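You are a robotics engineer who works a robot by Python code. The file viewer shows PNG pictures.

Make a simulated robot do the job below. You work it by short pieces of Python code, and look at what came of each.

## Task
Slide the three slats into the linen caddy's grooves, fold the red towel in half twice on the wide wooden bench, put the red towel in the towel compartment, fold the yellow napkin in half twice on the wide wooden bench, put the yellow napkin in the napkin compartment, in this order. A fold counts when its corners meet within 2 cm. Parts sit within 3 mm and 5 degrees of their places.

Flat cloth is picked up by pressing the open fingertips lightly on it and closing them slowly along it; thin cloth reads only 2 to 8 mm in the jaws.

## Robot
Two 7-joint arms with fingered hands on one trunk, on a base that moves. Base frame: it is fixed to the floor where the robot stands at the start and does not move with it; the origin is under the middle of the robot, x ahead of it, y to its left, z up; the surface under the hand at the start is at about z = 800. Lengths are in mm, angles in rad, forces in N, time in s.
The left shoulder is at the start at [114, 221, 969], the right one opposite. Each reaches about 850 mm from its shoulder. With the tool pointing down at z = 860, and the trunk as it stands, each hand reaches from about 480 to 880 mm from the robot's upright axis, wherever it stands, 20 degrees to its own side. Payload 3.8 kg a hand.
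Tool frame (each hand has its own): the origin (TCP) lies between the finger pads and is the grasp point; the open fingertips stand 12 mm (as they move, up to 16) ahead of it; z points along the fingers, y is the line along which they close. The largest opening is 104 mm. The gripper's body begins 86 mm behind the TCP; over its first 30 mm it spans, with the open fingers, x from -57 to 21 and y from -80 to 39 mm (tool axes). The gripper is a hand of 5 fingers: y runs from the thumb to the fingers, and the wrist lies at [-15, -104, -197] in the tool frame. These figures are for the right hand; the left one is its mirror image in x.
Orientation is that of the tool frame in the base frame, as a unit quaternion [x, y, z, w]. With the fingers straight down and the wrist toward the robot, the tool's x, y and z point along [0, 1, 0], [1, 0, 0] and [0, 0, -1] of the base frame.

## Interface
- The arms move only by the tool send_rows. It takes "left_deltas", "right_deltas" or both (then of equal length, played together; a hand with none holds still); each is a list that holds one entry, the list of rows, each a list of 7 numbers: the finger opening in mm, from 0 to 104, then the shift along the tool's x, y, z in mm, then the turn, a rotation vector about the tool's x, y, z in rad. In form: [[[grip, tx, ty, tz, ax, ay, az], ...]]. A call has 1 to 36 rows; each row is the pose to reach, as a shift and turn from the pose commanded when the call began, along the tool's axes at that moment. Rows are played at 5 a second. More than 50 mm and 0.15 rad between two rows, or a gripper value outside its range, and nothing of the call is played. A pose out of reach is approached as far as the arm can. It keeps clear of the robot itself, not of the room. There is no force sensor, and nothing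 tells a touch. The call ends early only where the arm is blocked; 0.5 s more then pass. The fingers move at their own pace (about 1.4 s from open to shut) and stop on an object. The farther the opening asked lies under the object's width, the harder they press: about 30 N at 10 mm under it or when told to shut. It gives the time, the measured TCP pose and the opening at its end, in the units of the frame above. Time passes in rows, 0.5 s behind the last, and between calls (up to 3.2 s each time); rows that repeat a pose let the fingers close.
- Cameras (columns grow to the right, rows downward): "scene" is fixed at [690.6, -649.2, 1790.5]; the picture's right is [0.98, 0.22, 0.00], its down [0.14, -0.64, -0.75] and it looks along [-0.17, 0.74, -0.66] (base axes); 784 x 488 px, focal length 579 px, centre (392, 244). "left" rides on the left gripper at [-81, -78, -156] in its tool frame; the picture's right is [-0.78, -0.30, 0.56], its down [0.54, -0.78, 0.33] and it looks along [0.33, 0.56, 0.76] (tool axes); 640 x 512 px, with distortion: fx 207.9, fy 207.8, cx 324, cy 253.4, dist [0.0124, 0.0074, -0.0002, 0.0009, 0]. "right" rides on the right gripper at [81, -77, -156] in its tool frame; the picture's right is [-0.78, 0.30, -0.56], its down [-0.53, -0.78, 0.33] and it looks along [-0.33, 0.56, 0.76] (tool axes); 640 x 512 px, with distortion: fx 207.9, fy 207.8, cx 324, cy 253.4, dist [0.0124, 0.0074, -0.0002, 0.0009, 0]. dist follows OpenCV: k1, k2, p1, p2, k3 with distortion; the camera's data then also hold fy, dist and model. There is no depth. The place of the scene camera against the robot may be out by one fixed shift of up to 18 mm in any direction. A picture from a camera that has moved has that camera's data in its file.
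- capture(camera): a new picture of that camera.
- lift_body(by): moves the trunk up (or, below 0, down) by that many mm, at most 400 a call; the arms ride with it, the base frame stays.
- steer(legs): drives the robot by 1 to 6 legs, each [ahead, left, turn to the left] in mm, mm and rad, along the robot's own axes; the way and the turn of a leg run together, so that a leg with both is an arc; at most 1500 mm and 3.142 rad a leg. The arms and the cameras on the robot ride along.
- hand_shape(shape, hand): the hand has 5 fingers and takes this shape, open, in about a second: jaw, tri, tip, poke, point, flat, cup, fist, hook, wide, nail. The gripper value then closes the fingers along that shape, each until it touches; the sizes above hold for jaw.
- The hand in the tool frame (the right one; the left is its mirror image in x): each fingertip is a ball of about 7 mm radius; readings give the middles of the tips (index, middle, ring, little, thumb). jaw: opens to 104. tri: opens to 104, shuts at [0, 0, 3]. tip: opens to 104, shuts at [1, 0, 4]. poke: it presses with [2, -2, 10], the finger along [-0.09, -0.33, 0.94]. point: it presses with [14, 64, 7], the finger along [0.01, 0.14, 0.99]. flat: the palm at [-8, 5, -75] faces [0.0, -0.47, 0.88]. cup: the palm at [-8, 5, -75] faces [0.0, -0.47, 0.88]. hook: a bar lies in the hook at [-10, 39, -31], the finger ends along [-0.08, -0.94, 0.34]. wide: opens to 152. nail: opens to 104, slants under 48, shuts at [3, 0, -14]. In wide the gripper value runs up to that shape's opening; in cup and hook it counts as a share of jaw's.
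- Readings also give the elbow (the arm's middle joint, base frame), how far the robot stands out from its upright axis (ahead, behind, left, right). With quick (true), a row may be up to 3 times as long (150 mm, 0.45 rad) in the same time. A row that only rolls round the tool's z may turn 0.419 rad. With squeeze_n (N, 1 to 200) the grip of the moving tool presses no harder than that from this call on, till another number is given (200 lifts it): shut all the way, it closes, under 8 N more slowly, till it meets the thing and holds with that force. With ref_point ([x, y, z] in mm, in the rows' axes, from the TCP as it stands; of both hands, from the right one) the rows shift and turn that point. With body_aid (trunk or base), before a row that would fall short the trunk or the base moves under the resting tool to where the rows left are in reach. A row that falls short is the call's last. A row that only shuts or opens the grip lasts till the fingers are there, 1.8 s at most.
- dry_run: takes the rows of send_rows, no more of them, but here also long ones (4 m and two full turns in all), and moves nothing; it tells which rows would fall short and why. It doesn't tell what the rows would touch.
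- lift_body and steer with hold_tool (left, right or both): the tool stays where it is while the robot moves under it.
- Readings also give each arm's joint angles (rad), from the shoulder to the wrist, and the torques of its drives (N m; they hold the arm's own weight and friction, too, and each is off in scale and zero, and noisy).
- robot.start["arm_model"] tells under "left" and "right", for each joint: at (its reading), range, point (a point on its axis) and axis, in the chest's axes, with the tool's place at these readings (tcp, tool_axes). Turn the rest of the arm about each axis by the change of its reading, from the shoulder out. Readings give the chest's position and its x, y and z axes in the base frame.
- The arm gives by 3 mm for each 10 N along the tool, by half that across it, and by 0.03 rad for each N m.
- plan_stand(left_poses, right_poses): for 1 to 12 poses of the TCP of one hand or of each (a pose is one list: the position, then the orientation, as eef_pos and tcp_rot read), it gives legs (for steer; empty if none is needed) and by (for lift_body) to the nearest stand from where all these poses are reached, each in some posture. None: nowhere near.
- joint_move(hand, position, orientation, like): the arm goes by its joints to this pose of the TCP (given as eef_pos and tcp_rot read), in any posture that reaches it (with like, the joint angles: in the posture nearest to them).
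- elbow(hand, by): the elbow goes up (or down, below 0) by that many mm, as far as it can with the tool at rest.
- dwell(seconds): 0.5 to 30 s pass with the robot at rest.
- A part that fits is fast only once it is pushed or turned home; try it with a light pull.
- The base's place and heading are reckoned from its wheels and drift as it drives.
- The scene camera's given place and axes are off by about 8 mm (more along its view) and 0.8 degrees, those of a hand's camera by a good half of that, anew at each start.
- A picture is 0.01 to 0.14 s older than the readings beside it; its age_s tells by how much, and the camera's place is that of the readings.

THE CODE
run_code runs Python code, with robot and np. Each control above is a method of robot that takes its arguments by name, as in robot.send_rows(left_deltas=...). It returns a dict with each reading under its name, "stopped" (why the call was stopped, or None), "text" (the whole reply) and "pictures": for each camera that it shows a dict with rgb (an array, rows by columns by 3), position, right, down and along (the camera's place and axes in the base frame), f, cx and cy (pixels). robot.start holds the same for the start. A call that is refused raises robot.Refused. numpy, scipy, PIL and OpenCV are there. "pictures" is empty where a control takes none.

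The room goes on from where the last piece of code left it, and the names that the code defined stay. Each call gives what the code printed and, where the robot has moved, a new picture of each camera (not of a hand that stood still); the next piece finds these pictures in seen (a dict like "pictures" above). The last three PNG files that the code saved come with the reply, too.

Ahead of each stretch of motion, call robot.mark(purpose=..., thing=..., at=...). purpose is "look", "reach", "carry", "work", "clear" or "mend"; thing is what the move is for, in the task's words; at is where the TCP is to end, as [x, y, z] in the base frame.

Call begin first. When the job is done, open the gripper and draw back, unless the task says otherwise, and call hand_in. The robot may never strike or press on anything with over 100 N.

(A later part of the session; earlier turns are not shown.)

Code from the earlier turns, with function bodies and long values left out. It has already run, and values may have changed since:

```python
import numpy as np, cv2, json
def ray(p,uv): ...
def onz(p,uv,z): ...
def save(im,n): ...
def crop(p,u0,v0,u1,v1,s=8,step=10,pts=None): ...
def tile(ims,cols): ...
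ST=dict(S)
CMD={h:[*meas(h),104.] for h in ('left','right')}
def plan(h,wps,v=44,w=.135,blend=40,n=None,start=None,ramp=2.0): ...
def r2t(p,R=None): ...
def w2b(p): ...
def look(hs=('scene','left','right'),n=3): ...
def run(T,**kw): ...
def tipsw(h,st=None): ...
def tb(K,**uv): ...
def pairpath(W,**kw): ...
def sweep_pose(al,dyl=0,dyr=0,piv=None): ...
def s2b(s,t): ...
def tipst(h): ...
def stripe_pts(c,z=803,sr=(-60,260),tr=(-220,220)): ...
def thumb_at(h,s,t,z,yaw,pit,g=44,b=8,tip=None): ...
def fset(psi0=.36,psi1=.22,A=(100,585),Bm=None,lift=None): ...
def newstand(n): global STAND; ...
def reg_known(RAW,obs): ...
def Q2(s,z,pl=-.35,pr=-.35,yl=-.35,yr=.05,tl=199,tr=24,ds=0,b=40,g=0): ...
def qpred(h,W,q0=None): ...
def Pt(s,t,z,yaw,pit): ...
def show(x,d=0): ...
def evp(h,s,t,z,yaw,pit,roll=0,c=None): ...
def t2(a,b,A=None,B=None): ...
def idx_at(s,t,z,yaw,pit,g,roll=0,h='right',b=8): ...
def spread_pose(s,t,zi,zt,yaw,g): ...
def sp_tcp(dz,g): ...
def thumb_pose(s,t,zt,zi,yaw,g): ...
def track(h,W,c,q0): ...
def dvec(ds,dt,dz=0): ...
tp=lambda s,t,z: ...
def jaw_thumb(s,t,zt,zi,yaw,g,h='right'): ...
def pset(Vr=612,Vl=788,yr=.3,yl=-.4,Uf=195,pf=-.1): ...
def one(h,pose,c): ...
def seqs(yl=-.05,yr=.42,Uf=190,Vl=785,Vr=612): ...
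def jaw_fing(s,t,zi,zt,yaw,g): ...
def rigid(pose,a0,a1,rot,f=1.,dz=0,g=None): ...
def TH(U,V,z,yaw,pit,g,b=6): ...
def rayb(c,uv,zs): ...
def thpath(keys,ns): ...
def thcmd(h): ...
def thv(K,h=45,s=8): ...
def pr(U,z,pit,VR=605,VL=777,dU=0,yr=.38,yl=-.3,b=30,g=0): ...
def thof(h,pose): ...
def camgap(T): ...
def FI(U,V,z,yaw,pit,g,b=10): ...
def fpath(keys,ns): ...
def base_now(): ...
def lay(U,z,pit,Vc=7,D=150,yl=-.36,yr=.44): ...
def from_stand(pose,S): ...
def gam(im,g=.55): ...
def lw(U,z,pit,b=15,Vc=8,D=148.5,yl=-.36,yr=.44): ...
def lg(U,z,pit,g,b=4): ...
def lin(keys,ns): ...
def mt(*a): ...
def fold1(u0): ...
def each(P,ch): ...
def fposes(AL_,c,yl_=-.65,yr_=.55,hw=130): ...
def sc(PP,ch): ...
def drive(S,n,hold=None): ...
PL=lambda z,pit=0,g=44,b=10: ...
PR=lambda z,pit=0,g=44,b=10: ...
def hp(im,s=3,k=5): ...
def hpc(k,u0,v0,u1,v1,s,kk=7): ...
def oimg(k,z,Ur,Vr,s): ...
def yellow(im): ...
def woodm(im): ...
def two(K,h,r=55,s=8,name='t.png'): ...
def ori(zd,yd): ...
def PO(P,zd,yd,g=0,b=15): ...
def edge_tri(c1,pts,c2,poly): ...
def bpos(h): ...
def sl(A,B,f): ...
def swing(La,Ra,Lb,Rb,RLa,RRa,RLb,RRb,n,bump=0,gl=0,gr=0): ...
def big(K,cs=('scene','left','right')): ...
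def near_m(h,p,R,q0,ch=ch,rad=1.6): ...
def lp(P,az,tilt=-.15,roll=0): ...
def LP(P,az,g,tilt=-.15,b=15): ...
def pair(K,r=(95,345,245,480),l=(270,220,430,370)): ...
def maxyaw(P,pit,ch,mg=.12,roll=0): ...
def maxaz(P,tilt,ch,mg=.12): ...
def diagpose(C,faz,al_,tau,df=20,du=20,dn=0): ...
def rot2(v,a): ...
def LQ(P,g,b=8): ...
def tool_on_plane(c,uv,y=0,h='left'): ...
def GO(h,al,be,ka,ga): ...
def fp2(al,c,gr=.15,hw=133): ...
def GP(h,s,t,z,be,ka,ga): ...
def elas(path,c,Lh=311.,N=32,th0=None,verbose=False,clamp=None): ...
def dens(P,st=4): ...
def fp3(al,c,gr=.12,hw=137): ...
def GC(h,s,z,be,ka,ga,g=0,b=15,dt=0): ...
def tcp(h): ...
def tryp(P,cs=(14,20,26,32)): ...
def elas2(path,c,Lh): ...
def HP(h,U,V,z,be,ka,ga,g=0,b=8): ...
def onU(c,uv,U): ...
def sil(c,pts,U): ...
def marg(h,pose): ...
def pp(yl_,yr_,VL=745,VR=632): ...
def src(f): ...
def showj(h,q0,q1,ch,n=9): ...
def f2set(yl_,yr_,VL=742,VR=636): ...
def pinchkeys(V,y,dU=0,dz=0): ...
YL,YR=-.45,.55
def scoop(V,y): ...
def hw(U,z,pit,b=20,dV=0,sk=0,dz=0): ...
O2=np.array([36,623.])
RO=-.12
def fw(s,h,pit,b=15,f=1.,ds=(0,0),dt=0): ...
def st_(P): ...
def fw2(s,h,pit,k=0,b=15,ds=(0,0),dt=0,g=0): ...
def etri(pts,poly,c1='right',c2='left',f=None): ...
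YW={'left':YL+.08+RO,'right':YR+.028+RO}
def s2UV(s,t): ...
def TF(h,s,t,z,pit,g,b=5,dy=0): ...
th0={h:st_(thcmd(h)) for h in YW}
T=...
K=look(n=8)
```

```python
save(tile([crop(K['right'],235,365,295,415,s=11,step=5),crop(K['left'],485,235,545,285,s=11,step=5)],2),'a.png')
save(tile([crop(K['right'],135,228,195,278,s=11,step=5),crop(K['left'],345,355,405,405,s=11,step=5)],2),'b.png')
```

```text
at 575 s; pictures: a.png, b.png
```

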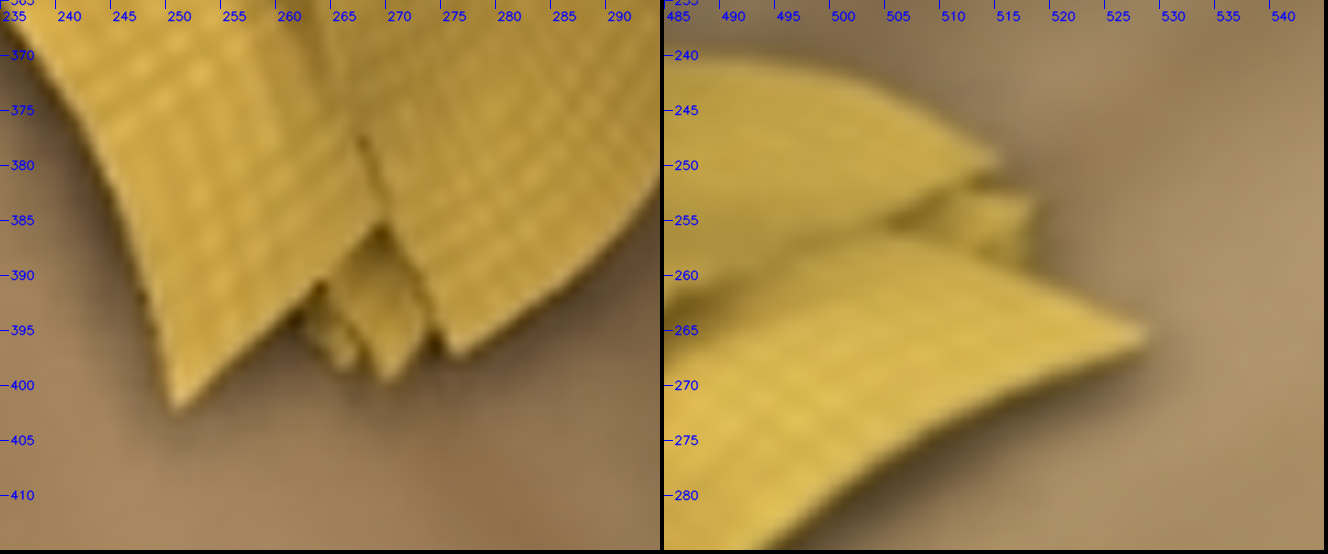

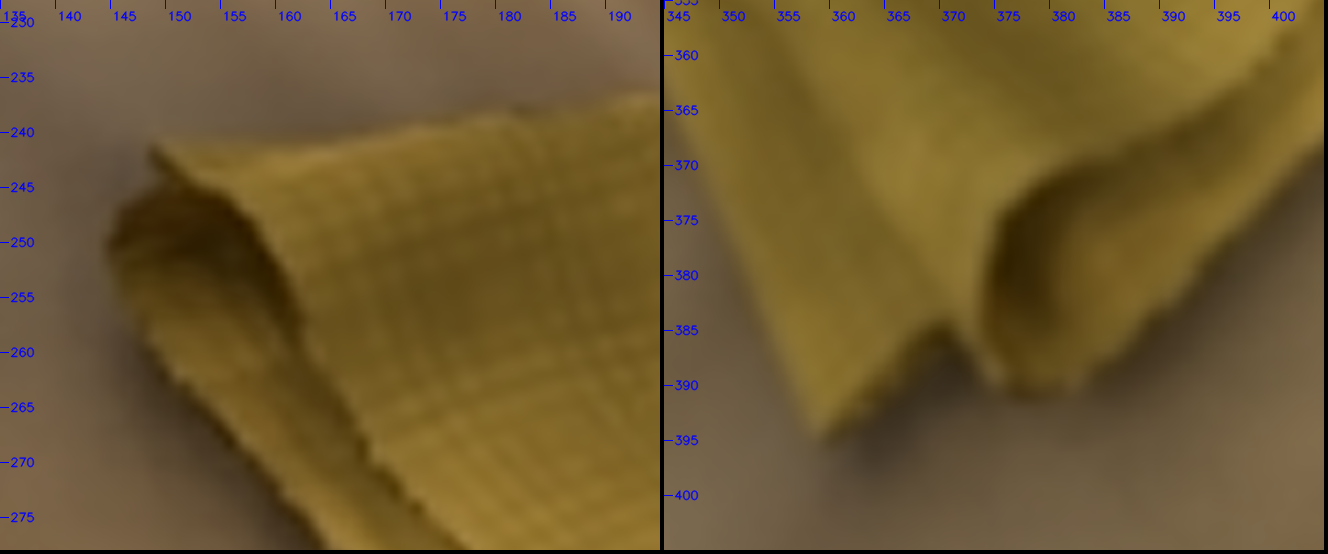

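```python
def pd(C):
    ks=list(C)
    print({a+'-'+b:round(float(np.linalg.norm(C[a]-C[b])),1) for i,a in enumerate(ks) for b in ks[i+1:]})
C={'TN':tb(K,right=(276.2,398),left=(516,249.7)),'BN':tb(K,right=(251,403),left=(529.6,265.6)),'BF':tb(K,right=(270.2,400),left=(519,253.3)),'TF':tb(K,right=(266.5,399),left=(518.7,257.5))}
for k,v in C.items(): print(k,st_(v[0]),v[1])
pd({k:v[0] for k,v in C.items()})
print('crest ends',st_(tb(K,right=(148.5,241),left=(359,395.5))[0]),st_(tb(K,right=(146.5,247),left=(374,381))[0]))
for n,uv in (('TN',(276.2,398)),('BN',(251,403)),('BF',(270.2,400)),('TF',(266.5,399))): print(n,[st_(x) for x in [w2b(onz(K['right'],uv,z)) for z in (801,805,809)]])
```

```text
TN [ 8.1 -6.6 -1.5] [[0.3, -0.3], [0.4, 0.2]]
BN [-8.1  4.7 -3.1] [[0.4, -0.4], [0.5, 0.2]]
BF [ 4.4 -4.1 -2.4] [[0.6, -0.7], [0.8, 0.4]]
TF [ 4.  -1.8 -4.7] [[0.3, -0.4], [0.4, 0.2]]
{'TN-BN': 19.8, 'TN-BF': 4.6, 'TN-TF': 7.0, 'BN-BF': 15.3, 'BN-TF': 13.9, 'BF-TF': 3.3}
crest ends [  3.  165.7  -1.3] [-10.8 145.8  12.6]
TN [array([ 5.7, -6.2,  1. ]), array([ 2.2, -5.7,  5. ]), array([-1.2, -5.2,  9. ])]
BN [array([-11.5,   4.8,   1. ]), array([-14.5,   5. ,   5. ]), array([-17.4,   5.2,   9. ])]
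BF [array([ 0.9, -3.8,  1. ]), array([-2.4, -3.3,  5. ]), array([-5.7, -2.9,  9. ])]
TF [array([-0.9, -1.3,  1. ]), array([-4.2, -1. ,  5. ]), array([-7.4, -0.6,  9. ])]
at 575 s; pictures: none, as the robot has not moved
```

```python
def zs_(c,uv,z): return st_(w2b(onz(K[c],uv,z)))[:2].tolist()
print('BN');
for uv in [(251,403),(248,390),(244,377),(236,365),(228,351),(222,339),(207,329),(196,316),(182,298),(165,279),(150,261)]: print(uv,zs_('right',uv,804),zs_('right',uv,808))
for uv in [(529.6,265.6),(515,271),(500,280),(488,290),(471,298.5),(462,314),(450,327),(432,342),(415,358),(398,375),(385,389)]: print('L',uv,zs_('left',uv,804),zs_('left',uv,808))
print('TN')
for uv in [(276,398),(268,378),(262,361),(250,348),(234,337),(225,318),(217,299),(203,294),(187,288),(170,271)]: print(uv,zs_('right',uv,808),zs_('right',uv,814))
```

```text
BN
(251, 403) [-13.7, 5.0] [-16.7, 5.2]
(248, 390) [-10.2, 12.2] [-13.2, 12.2]
(244, 377) [-7.0, 20.4] [-10.1, 20.2]
(236, 365) [-6.4, 30.5] [-9.5, 29.9]
(228, 351) [-4.8, 42.1] [-8.0, 41.2]
(222, 339) [-2.9, 52.2] [-6.1, 51.1]
(207, 329) [-7.5, 64.6] [-10.7, 63.1]
(196, 316) [-8.3, 77.8] [-11.4, 75.9]
(182, 298) [-8.5, 96.3] [-11.6, 93.9]
(165, 279) [-10.1, 117.1] [-13.1, 114.1]
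(150, 261) [-10.8, 137.3] [-13.9, 133.8]
L (529.6, 265.6) [-13.4, 9.7] [-16.5, 12.7]
L (515, 271) [-9.4, 17.3] [-12.7, 20.0]
L (500, 280) [-7.2, 28.4] [-10.5, 30.8]
L (488, 290) [-7.0, 39.7] [-10.3, 41.8]
L (471, 298.5) [-3.2, 51.7] [-6.6, 53.4]
L (462, 314) [-7.9, 65.9] [-11.2, 67.3]
L (450, 327) [-9.3, 79.2] [-12.6, 80.1]
L (432, 342) [-8.9, 96.1] [-12.2, 96.6]
L (415, 358) [-9.4, 113.2] [-12.7, 113.2]
L (398, 375) [-10.5, 130.5] [-13.8, 130.0]
L (385, 389) [-11.9, 143.9] [-15.1, 143.0]
TN
(276, 398) [-0.5, -5.2] [-5.6, -4.5]
(268, 378) [4.2, 8.1] [-1.1, 8.2]
(262, 361) [9.3, 20.1] [3.7, 19.8]
(250, 348) [8.0, 33.6] [2.5, 32.7]
(234, 337) [2.8, 47.7] [-2.5, 46.2]
(225, 318) [7.0, 65.0] [1.5, 62.7]
(217, 299) [12.4, 83.6] [6.7, 80.5]
(203, 294) [4.7, 92.2] [-0.7, 88.7]
(187, 288) [-3.3, 101.5] [-8.4, 97.6]
(170, 271) [-5.9, 121.1] [-10.8, 116.3]
at 575 s; pictures: none, as the robot has not moved
```

```python
W=[(TF('left',-20,132,845,-.62,30,b=15),TF('right',-20,18,843,-.62,30,b=15)),(TF('left',-29,129,809.3,-.62,30,b=3),TF('right',-28,17,808.3,-.62,30,b=3))]
T=pairpath(W,v=16,w=.05,ramp=2)
T2={h:thpath([(*s2UV(*a),z,YW[h],-.62,30),(*s2UV(*b),z,YW[h],-.62,30)],[6]) for h,a,b,z in (('left',(-29,129),(-9.5,136),809.3),('right',(-28,17),(-7.5,8),808.3))}
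T={h:T[h]+T2[h]+[T2[h][-1]] for h in T};print(camgap(T),len(T['left']))
robot.mark(purpose='mend',thing='yellow napkin',at=[float(v) for v in T['right'][-1][0]])
print(run(T))
K=look(n=6)
save(gam(crop(K['scene'],335,130,435,200,s=10,step=10),.8),'a.png');save(crop(K['right'],190,190,370,360,s=5,step=20),'b.png');save(crop(K['left'],300,180,480,350,s=5,step=20),'c.png');print([st_(w2b(r2t(tipsw(h)[4]))) for h in YW])
```

```text
92.77467458991926 15
left pos [311.  793.4 825.1] err [-0.4 -1.5  0.5] rot err [0.0, -0.002, 0.003] grip 28.6 q [1.189, 0.927, -1.37, 1.36, -0.346, 0.382, 1.524] elbow [-180.8, 845.0, 1027.8]
right pos [309.8 682.2 825. ] err [-0.6  0.2  1.4] rot err [-0.004, 0.004, 0.002] grip 29.4 q [1.218, 0.284, -1.592, 1.614, -0.225, -1.239, 1.611] elbow [205.2, 245.2, 983.8]
chest [-175.1, 361.0, 1133.9] bow 0.163 base [-191.2, 351.7, 0.463] t 578.2
True
[array([-15.3, 130. ,  10.1]), array([-12.4,   4.6,   9.6])]
at 578 s; pictures: scene, right, left, a.png, b.png, c.png
```

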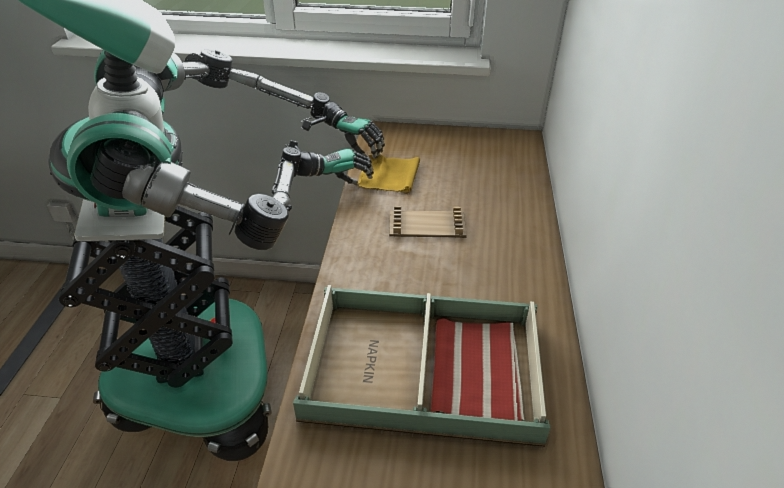

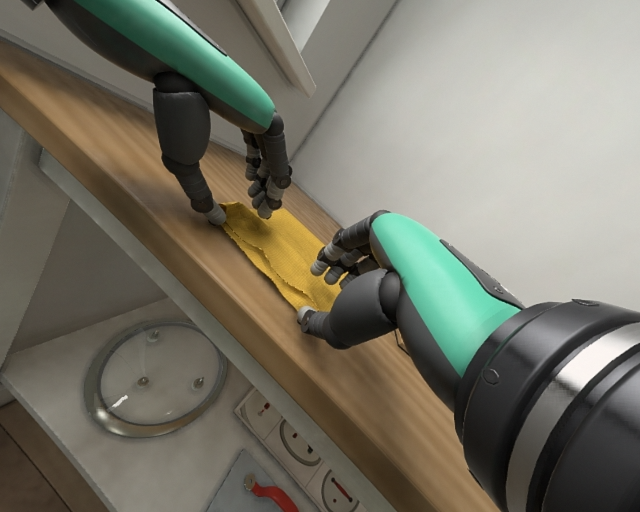

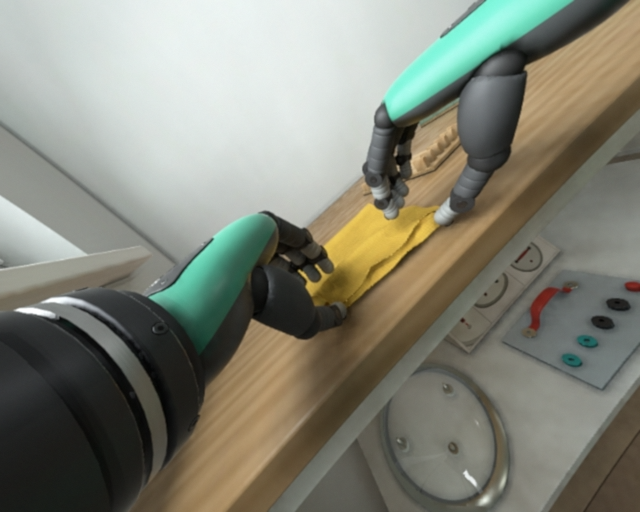

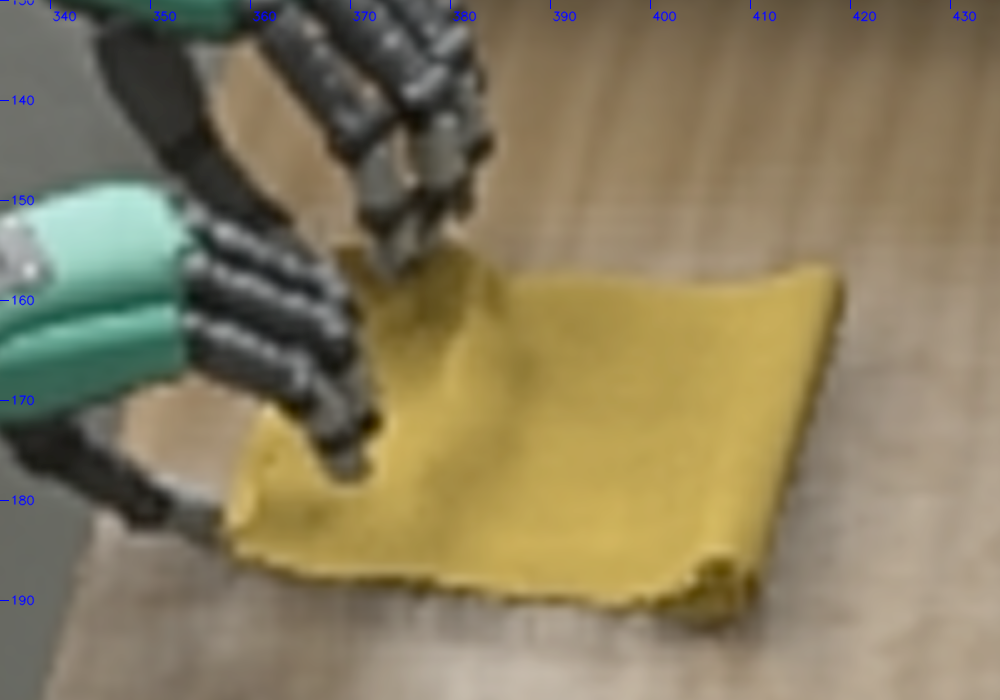

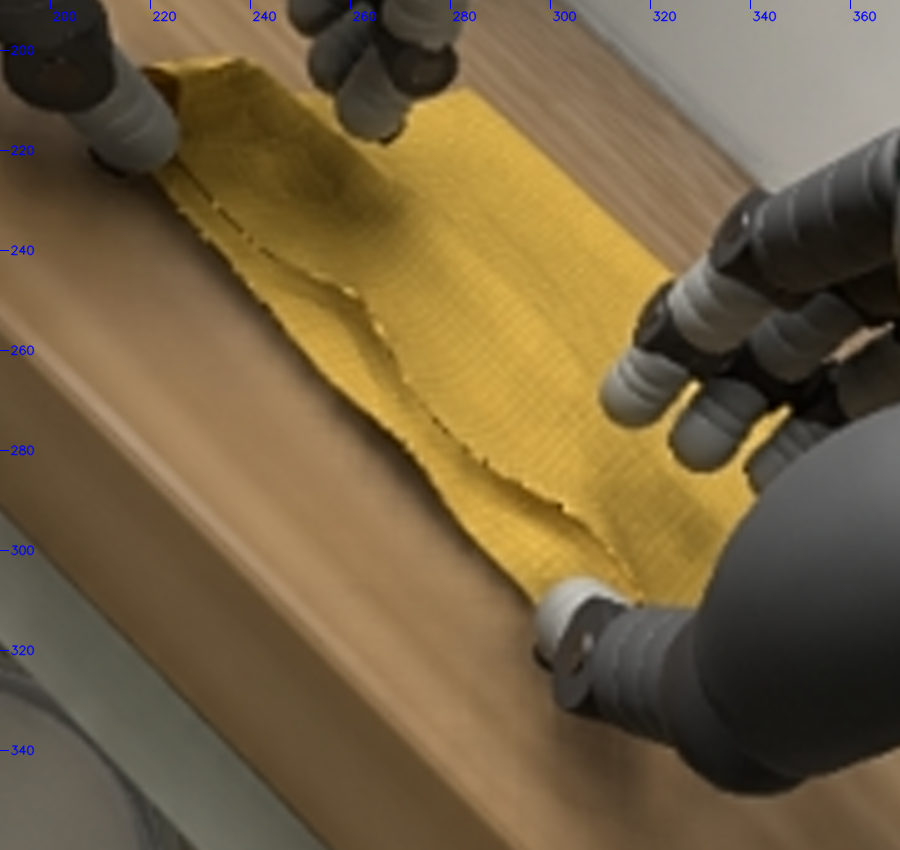

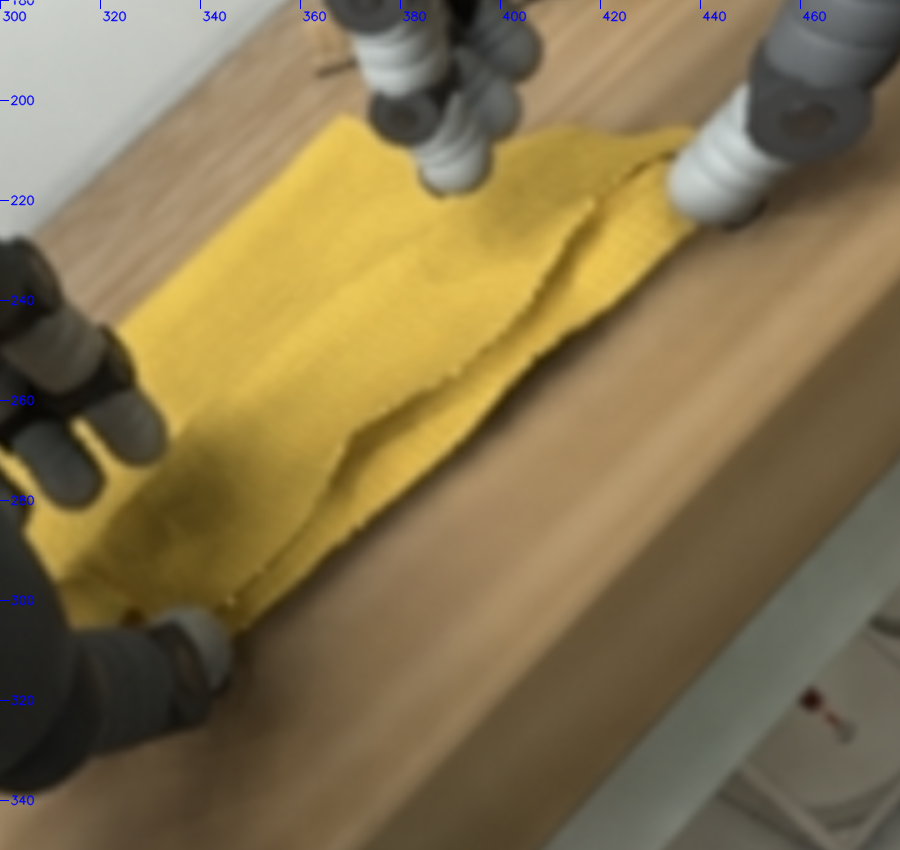

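```python
T=pairpath([(TF('left',-14,136,822,-.62,30,b=6),TF('right',-12,9,821,-.62,30,b=6)),(TF('left',-8,136,850,-.62,30,b=15),TF('right',-8,14,848,-.62,30,b=15)),(TF('left',30,137.5,852,-.62,30),TF('right',30,22,850,-.62,30))],v=14,w=.05,ramp=2);print(camgap(T),len(T['left']))
robot.mark(purpose='reach',thing='yellow napkin',at=[float(v) for v in T['right'][-1][0]])
print(run(T))
K=look(n=8)
save(tile([crop(K['right'],140,220,340,420,s=3,step=20),crop(K['left'],330,205,530,405,s=3,step=20)],2),'a.png')
save(tile([crop(K['right'],240,360,300,410,s=11,step=5),crop(K['left'],475,235,535,285,s=11,step=5)],2),'b.png')
save(tile([crop(K['right'],145,225,205,275,s=11,step=5),crop(K['left'],338,350,398,400,s=11,step=5)],2),'c.png')
```

```text
96.30551664040463 8
left pos [350.  796.3 867.7] err [-0.9  0.3  0.4] rot err [0.0, -0.002, 0.003] grip 29.3 q [1.36, 0.848, -1.466, 1.269, -0.398, 0.4, 1.67] elbow [-147.2, 842.7, 1051.7]
right pos [348.3 695.7 865.6] err [0.2 0.1 0.3] rot err [-0.005, 0.002, 0.002] grip 29.5 q [1.288, 0.276, -1.517, 1.552, -0.126, -1.173, 1.522] elbow [216.3, 254.0, 1004.0]
chest [-174.3, 361.4, 1133.9] bow 0.164 base [-191.2, 351.7, 0.463] t 580.3
True
at 580 s; pictures: scene, right, left, a.png, b.png, c.png
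```

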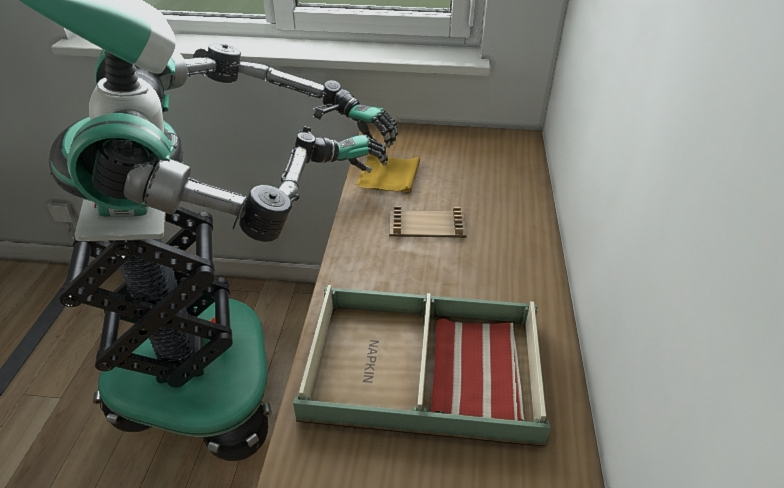

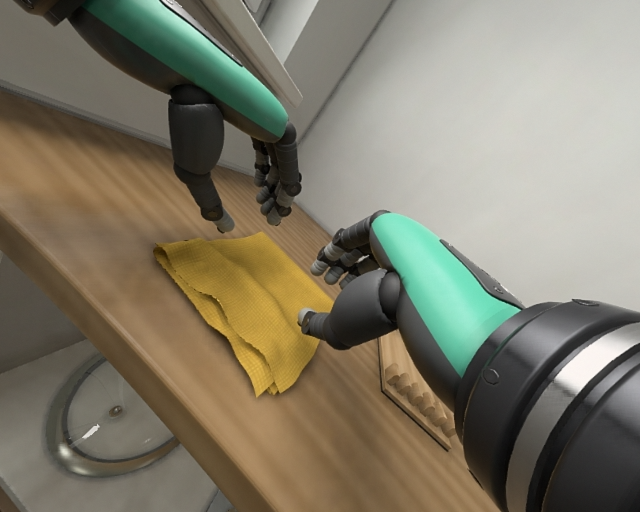

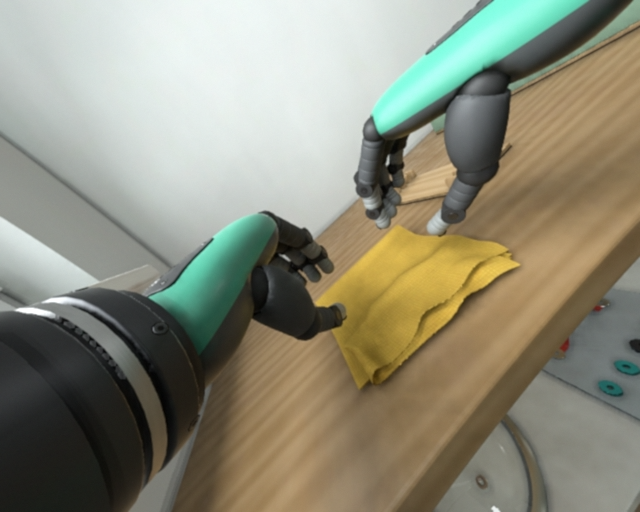

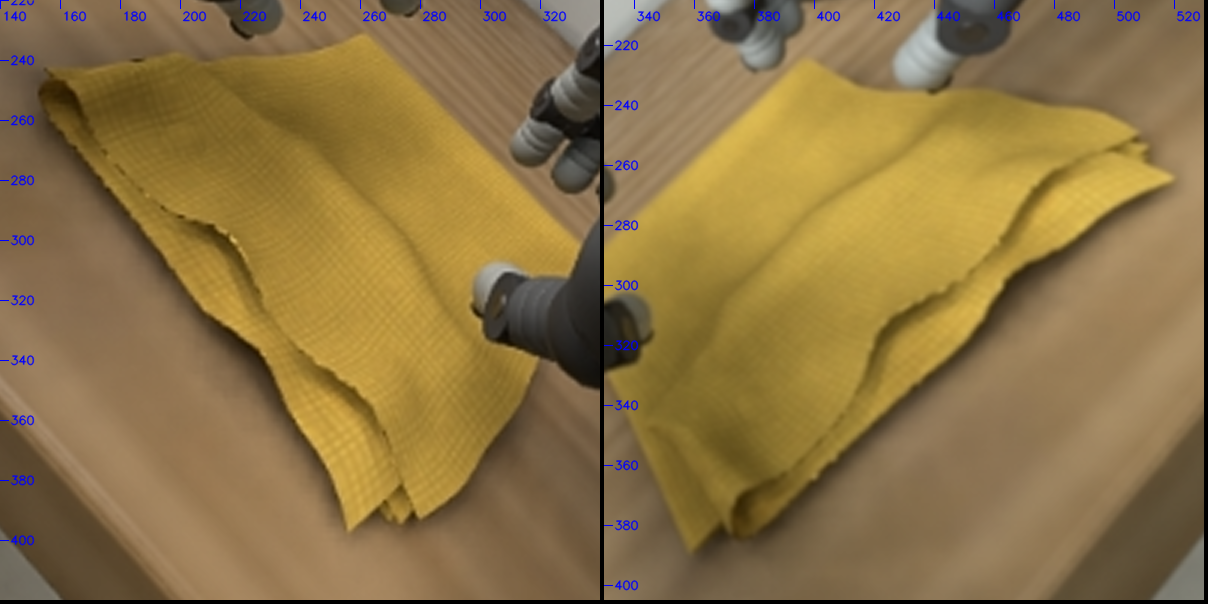

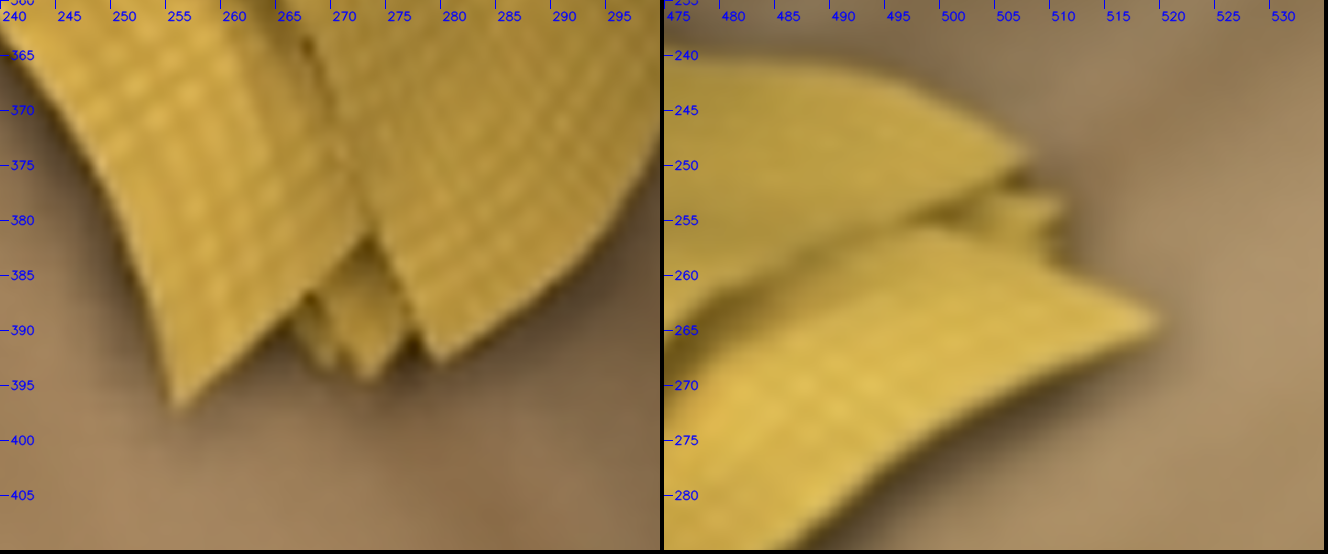

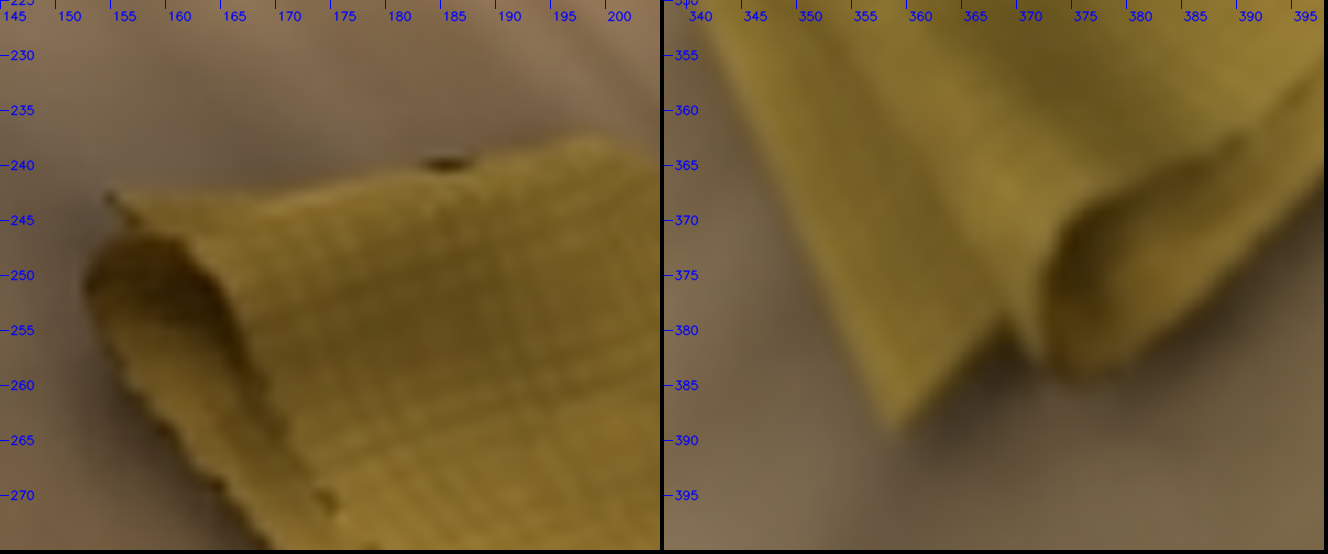

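```python
C={'TN':tb(K,right=(280,393.4),left=(508.6,249.5)),'BN':tb(K,right=(256,397.7),left=(520.6,264.3)),'BF':tb(K,right=(273.5,394.8),left=(511.5,253)),'TF':tb(K,right=(269.7,394),left=(511,257.3))}
for k,v in C.items(): print(k,st_(v[0]),v[1])
pd({k:v[0] for k,v in C.items()})
print('crest ends',st_(tb(K,right=(154.5,242.5),left=(358.7,389.5))[0]),st_(tb(K,right=(154,248),left=(372.3,378))[0]),st_(tb(K,right=(160,246.3),left=(376,368.5))[0]))
print('arch TN',st_(tb(K,right=(264.5,354),left=(473,267))[0]),st_(tb(K,right=(217,298.5),left=(423,311.5))[0]))
save(gam(crop(K['scene'],345,145,425,200,s=14,step=10),.8),'a.png')
```

```text
TN [ 4.  -5.1  2.3] [[0.3, -0.4], [0.4, 0.2]]
BN [-12.1   5.9   1.2] [[0.5, -0.6], [0.7, 0.4]]
BF [-0.7 -2.   2.3] [[0.6, -0.8], [0.8, 0.4]]
TF [-0.7  0.3 -0.3] [[0.4, -0.5], [0.6, 0.3]]
{'TN-BN': 19.5, 'TN-BF': 5.6, 'TN-TF': 7.6, 'BN-BF': 13.9, 'BN-TF': 12.7, 'BF-TF': 3.5}
crest ends [ -1.2 163.7   1.4] [-13.  146.3  12.8] [-16.3 138.5  21.6]
arch TN [10.  24.4  7.3] [ 1.7 83.  14. ]
at 580 s; pictures: a.png
```

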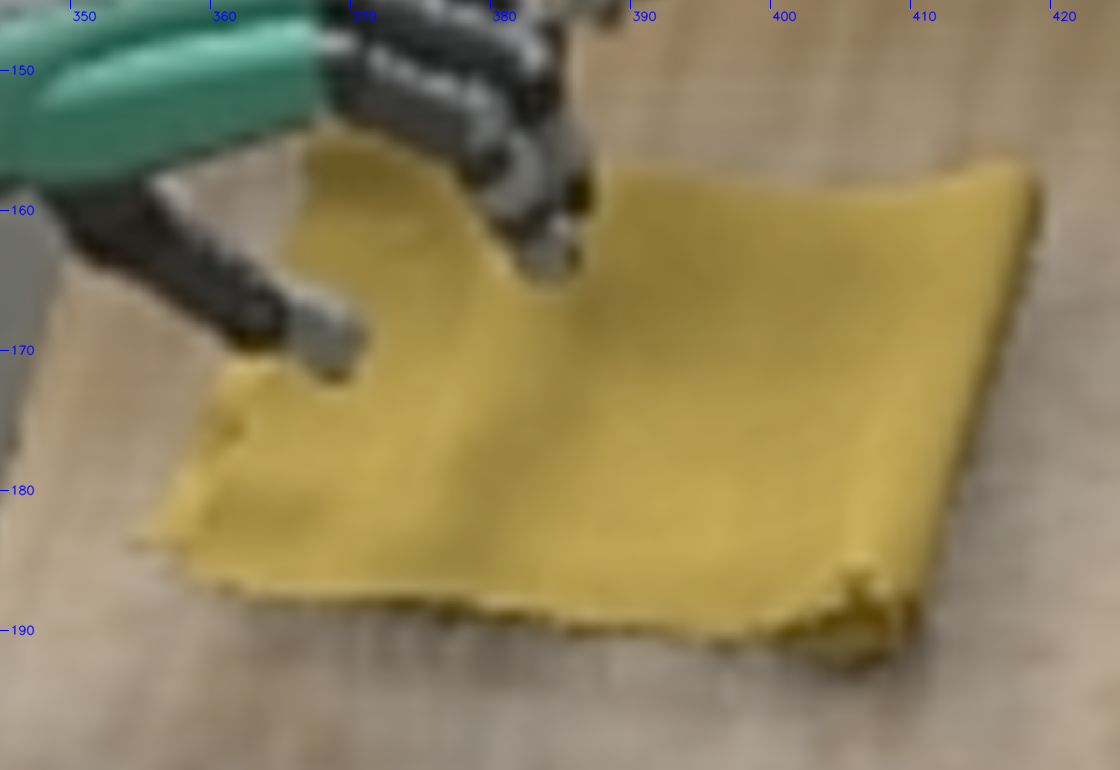

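```python
def rollW(dyl,dyr,pit,z=817.5,s0=130,s1=148):
    f=lambda s,zz,b:(TF('left',s-2,136,zz+.5,pit,30,b,dyl),TF('right',s,22,zz-.5,pit,30,b,dyr))
    return [f(s0-8,845,15),f(s0,z,2),f(s1,z,2)]
for dyl,dyr,pit in ((0,0,-.62),(.15,.1,-.62),(.2,.1,-.68),(.25,.15,-.7)):
    T=pairpath(rollW(dyl,dyr,pit),v=14,w=.05)
    try: print(dyl,dyr,pit,round(camgap(T)),[qpred(h,T[h],ST[h+'_joint angles'])[-1] for h in T])
    except Exception as ex: print(dyl,dyr,pit,'unreach')
```

```text
0 0 -0.62 unreach
0.15 0.1 -0.62 88 [(array([ 1.31,  0.25, -1.13,  0.46, -0.69,  0.51,  1.65]), array([-277.,  731., 1020.])), (array([ 1.14,  0.23, -1.21,  1.12, -0.19, -0.63,  1.28]), array([-113.,  228.,  974.]))]
0.2 0.1 -0.68 85 [(array([ 1.27,  0.32, -1.17,  0.6 , -0.53,  0.39,  1.56]), array([-291.,  747., 1010.])), (array([ 1.13,  0.24, -1.22,  1.13, -0.32, -0.62,  1.4 ]), array([-115.,  224.,  970.]))]
0.25 0.15 -0.7 86 [(array([ 1.25,  0.36, -1.21,  0.69, -0.43,  0.29,  1.51]), array([-299.,  755., 1006.])), (array([ 1.11,  0.26, -1.21,  1.14, -0.35, -0.56,  1.4 ]), array([-116.,  218.,  968.]))]
at 580 s; pictures: none, as the robot has not moved
```

```python
W=rollW(.2,.1,-.68)
T=pairpath(W[:2],v=16,w=.05,ramp=2)
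for h,i in (('left',0),('right',1)):
    a,b=W[1][i],W[2][i];T[h]+=[(a[0]+(b[0]-a[0])*f,a[1],30) for f in (0,.15,.35,.55,.75,.9,1,1)]
    T[h]+=plan(h,[(b[0]+[0,0,30],b[1],30,15),TF(h,24,137.5 if h=='left' else 20,852,-.62,30)],start=T[h][-1],n=12)
print(camgap(T),len(T['left']))
robot.mark(purpose='mend',thing='yellow napkin',at=[float(v) for v in W[2][1][0]])
print(run(T))
K=look(n=8)
save(tile([crop(K['right'],140,220,340,420,s=3,step=20),crop(K['left'],330,205,530,405,s=3,step=20)],2),'a.png')
save(tile([crop(K['right'],245,355,305,405,s=11,step=5),crop(K['left'],465,230,525,280,s=11,step=5)],2),'b.png')
save(gam(crop(K['scene'],345,145,430,200,s=12,step=10),.8),'c.png')
```

```text
84.61537497228478 30
left pos [345.6 793.3 867. ] err [ 0.7 -2.7 -0.3] rot err [-0.001, 0.001, 0.007] grip 29.3 q [1.351, 0.866, -1.463, 1.293, -0.398, 0.393, 1.67] elbow [-154.8, 845.7, 1053.1]
right pos [342.1 694.4 866.6] err [ 0.   0.8 -0.7] rot err [0.004, -0.001, -0.003] grip 29.5 q [1.297, 0.284, -1.538, 1.576, -0.127, -1.192, 1.546] elbow [219.8, 249.4, 1005.0]
chest [-174.3, 361.2, 1134.4] bow 0.163 base [-191.2, 351.7, 0.463] t 586.8
True
at 587 s; pictures: scene, right, left, a.png, b.png, c.png
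```

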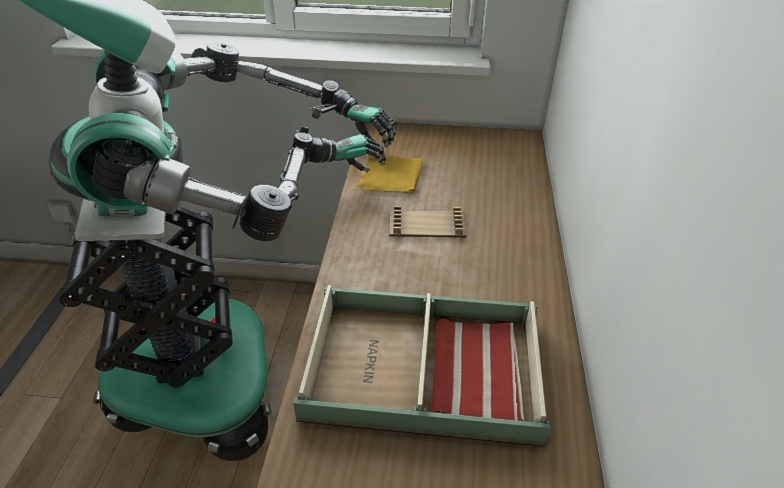

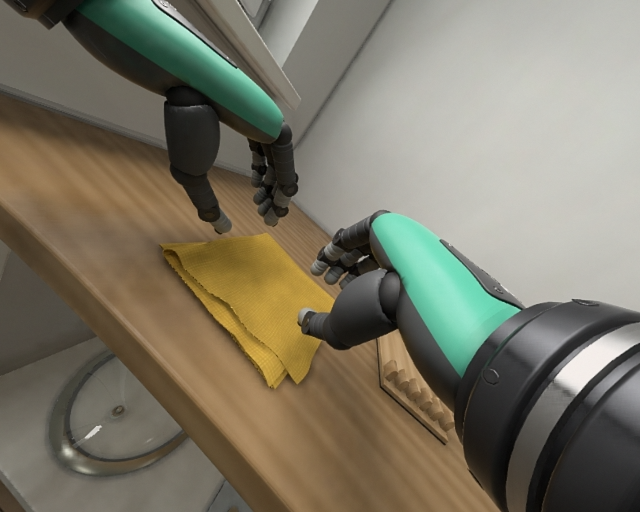

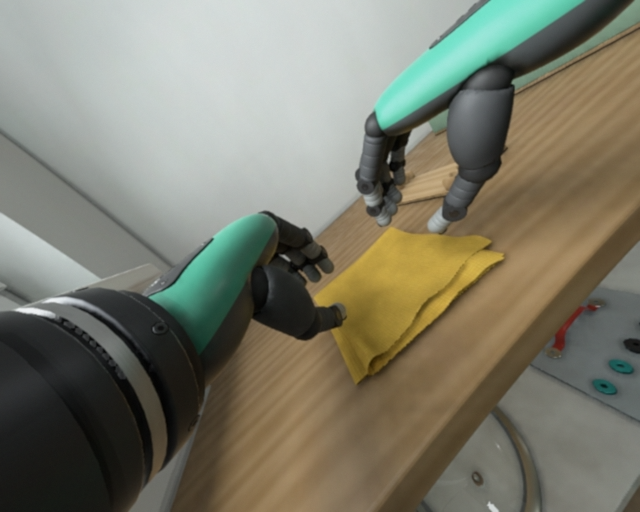

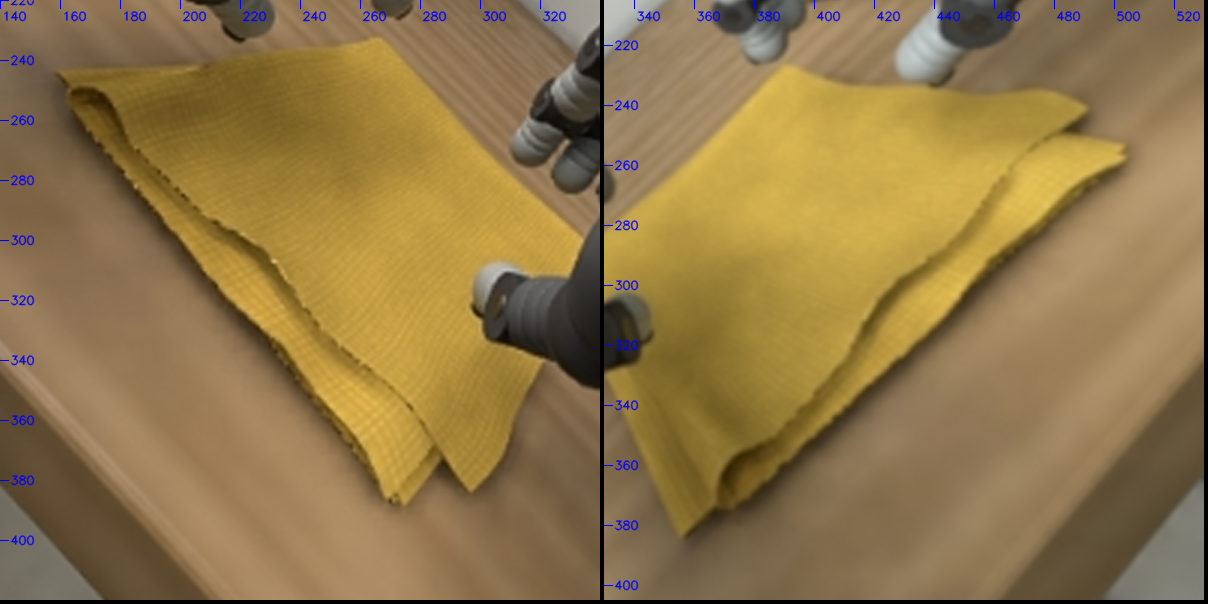

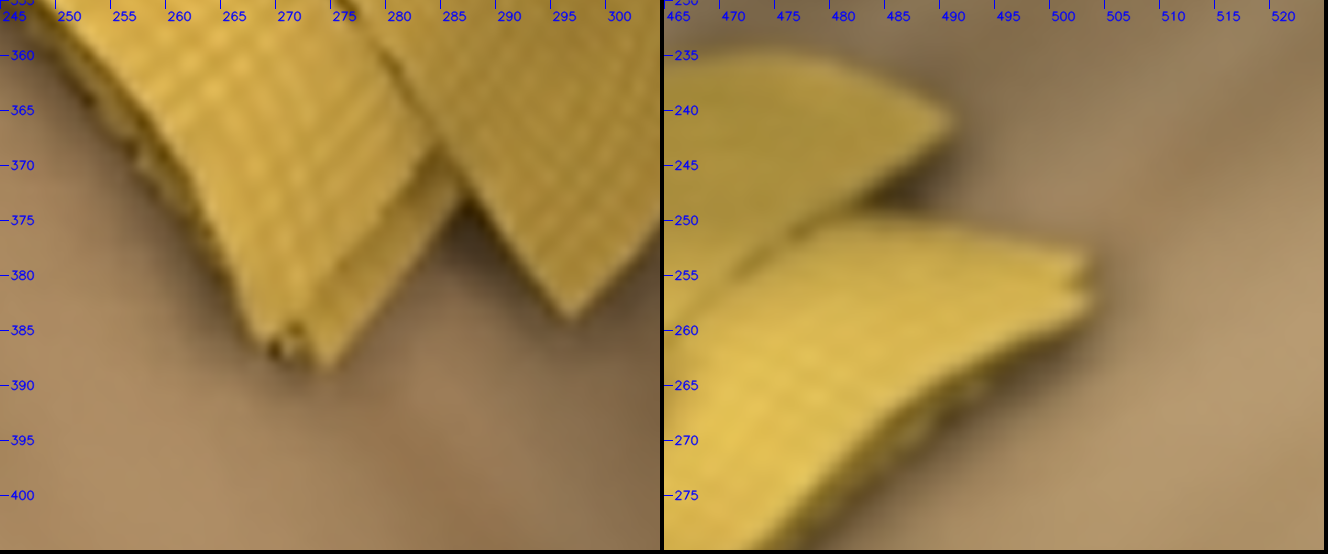

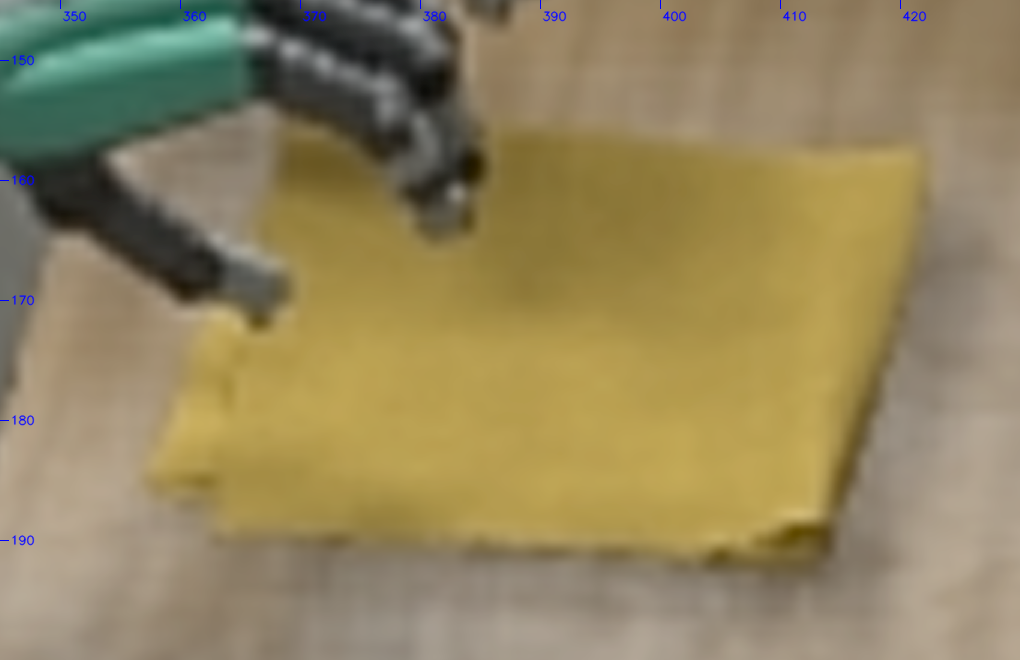

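```python
C={'TN':tb(K,right=(296.8,384.5),left=(491.6,241)),'BN':tb(K,right=(268.5,386.5),left=(504.6,257.7)),'BF':tb(K,right=(274.7,389.2),left=(504.4,253))}
for k,v in C.items(): print(k,st_(v[0]),v[1])
print('crest ends',st_(tb(K,right=(158.5,243.3),left=(356.5,385))[0]),st_(tb(K,right=(163,250),left=(367,368))[0]),'TN edge',st_(tb(K,right=(275,354),left=(467,260))[0]))
K_before=K
T=plan('right',[TF('right',36,10,835,-.62,30,8),TF('right',36,9,813.5,-.62,30)],v=9,ramp=1.5)+thpath([(*s2UV(36,9),813.5,YW['right'],-.62,30),(*s2UV(27,12),813.5,YW['right'],-.62,30)],[4])
print(camgap(dict(left=[CMD['left']]*len(T),right=T)))
robot.mark(purpose='mend',thing='yellow napkin',at=[float(v) for v in T[-1][0]])
print(run(dict(right=T)))
K=look(n=8)
save(tile([crop(K['right'],200,190,380,370,s=3,step=20),crop(K['left'],345,205,525,385,s=3,step=20)],2),'a.png')
save(tile([crop(K_before['left'],445,215,515,280,s=9,step=5),crop(K['left'],445,215,515,280,s=9,step=5)],2),'b.png')
save(gam(crop(K['scene'],345,145,430,200,s=12,step=10),.8),'c.png')
```

```text
TN [ 21.2 -13.   -0.2] [[0.8, -1.0], [1.1, 0.6]]
BN [-3.4  3.9  1.9] [[0.9, -1.1], [1.2, 0.7]]
BF [ 0.2 -1.   1.4] [[1.2, -1.4], [1.6, 0.9]]
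crest ends [ -3.1 163.1   3.5] [-10.3 145.6  13.9] TN edge [17.9 18.2  5.2]
99.40385266537909
right pos [344.4 686.1 829.2] err [-0.6  0.5  0.4] rot err [0.001, -0.001, -0.001] grip 29.5 q [1.248, 0.293, -1.576, 1.536, -0.201, -1.15, 1.611] elbow [212.3, 244.5, 994.9]
chest [-174.3, 361.3, 1134.1] bow 0.164 base [-191.2, 351.7, 0.463] t 589.5
True
at 590 s; pictures: scene, right, a.png, b.png, c.png
```

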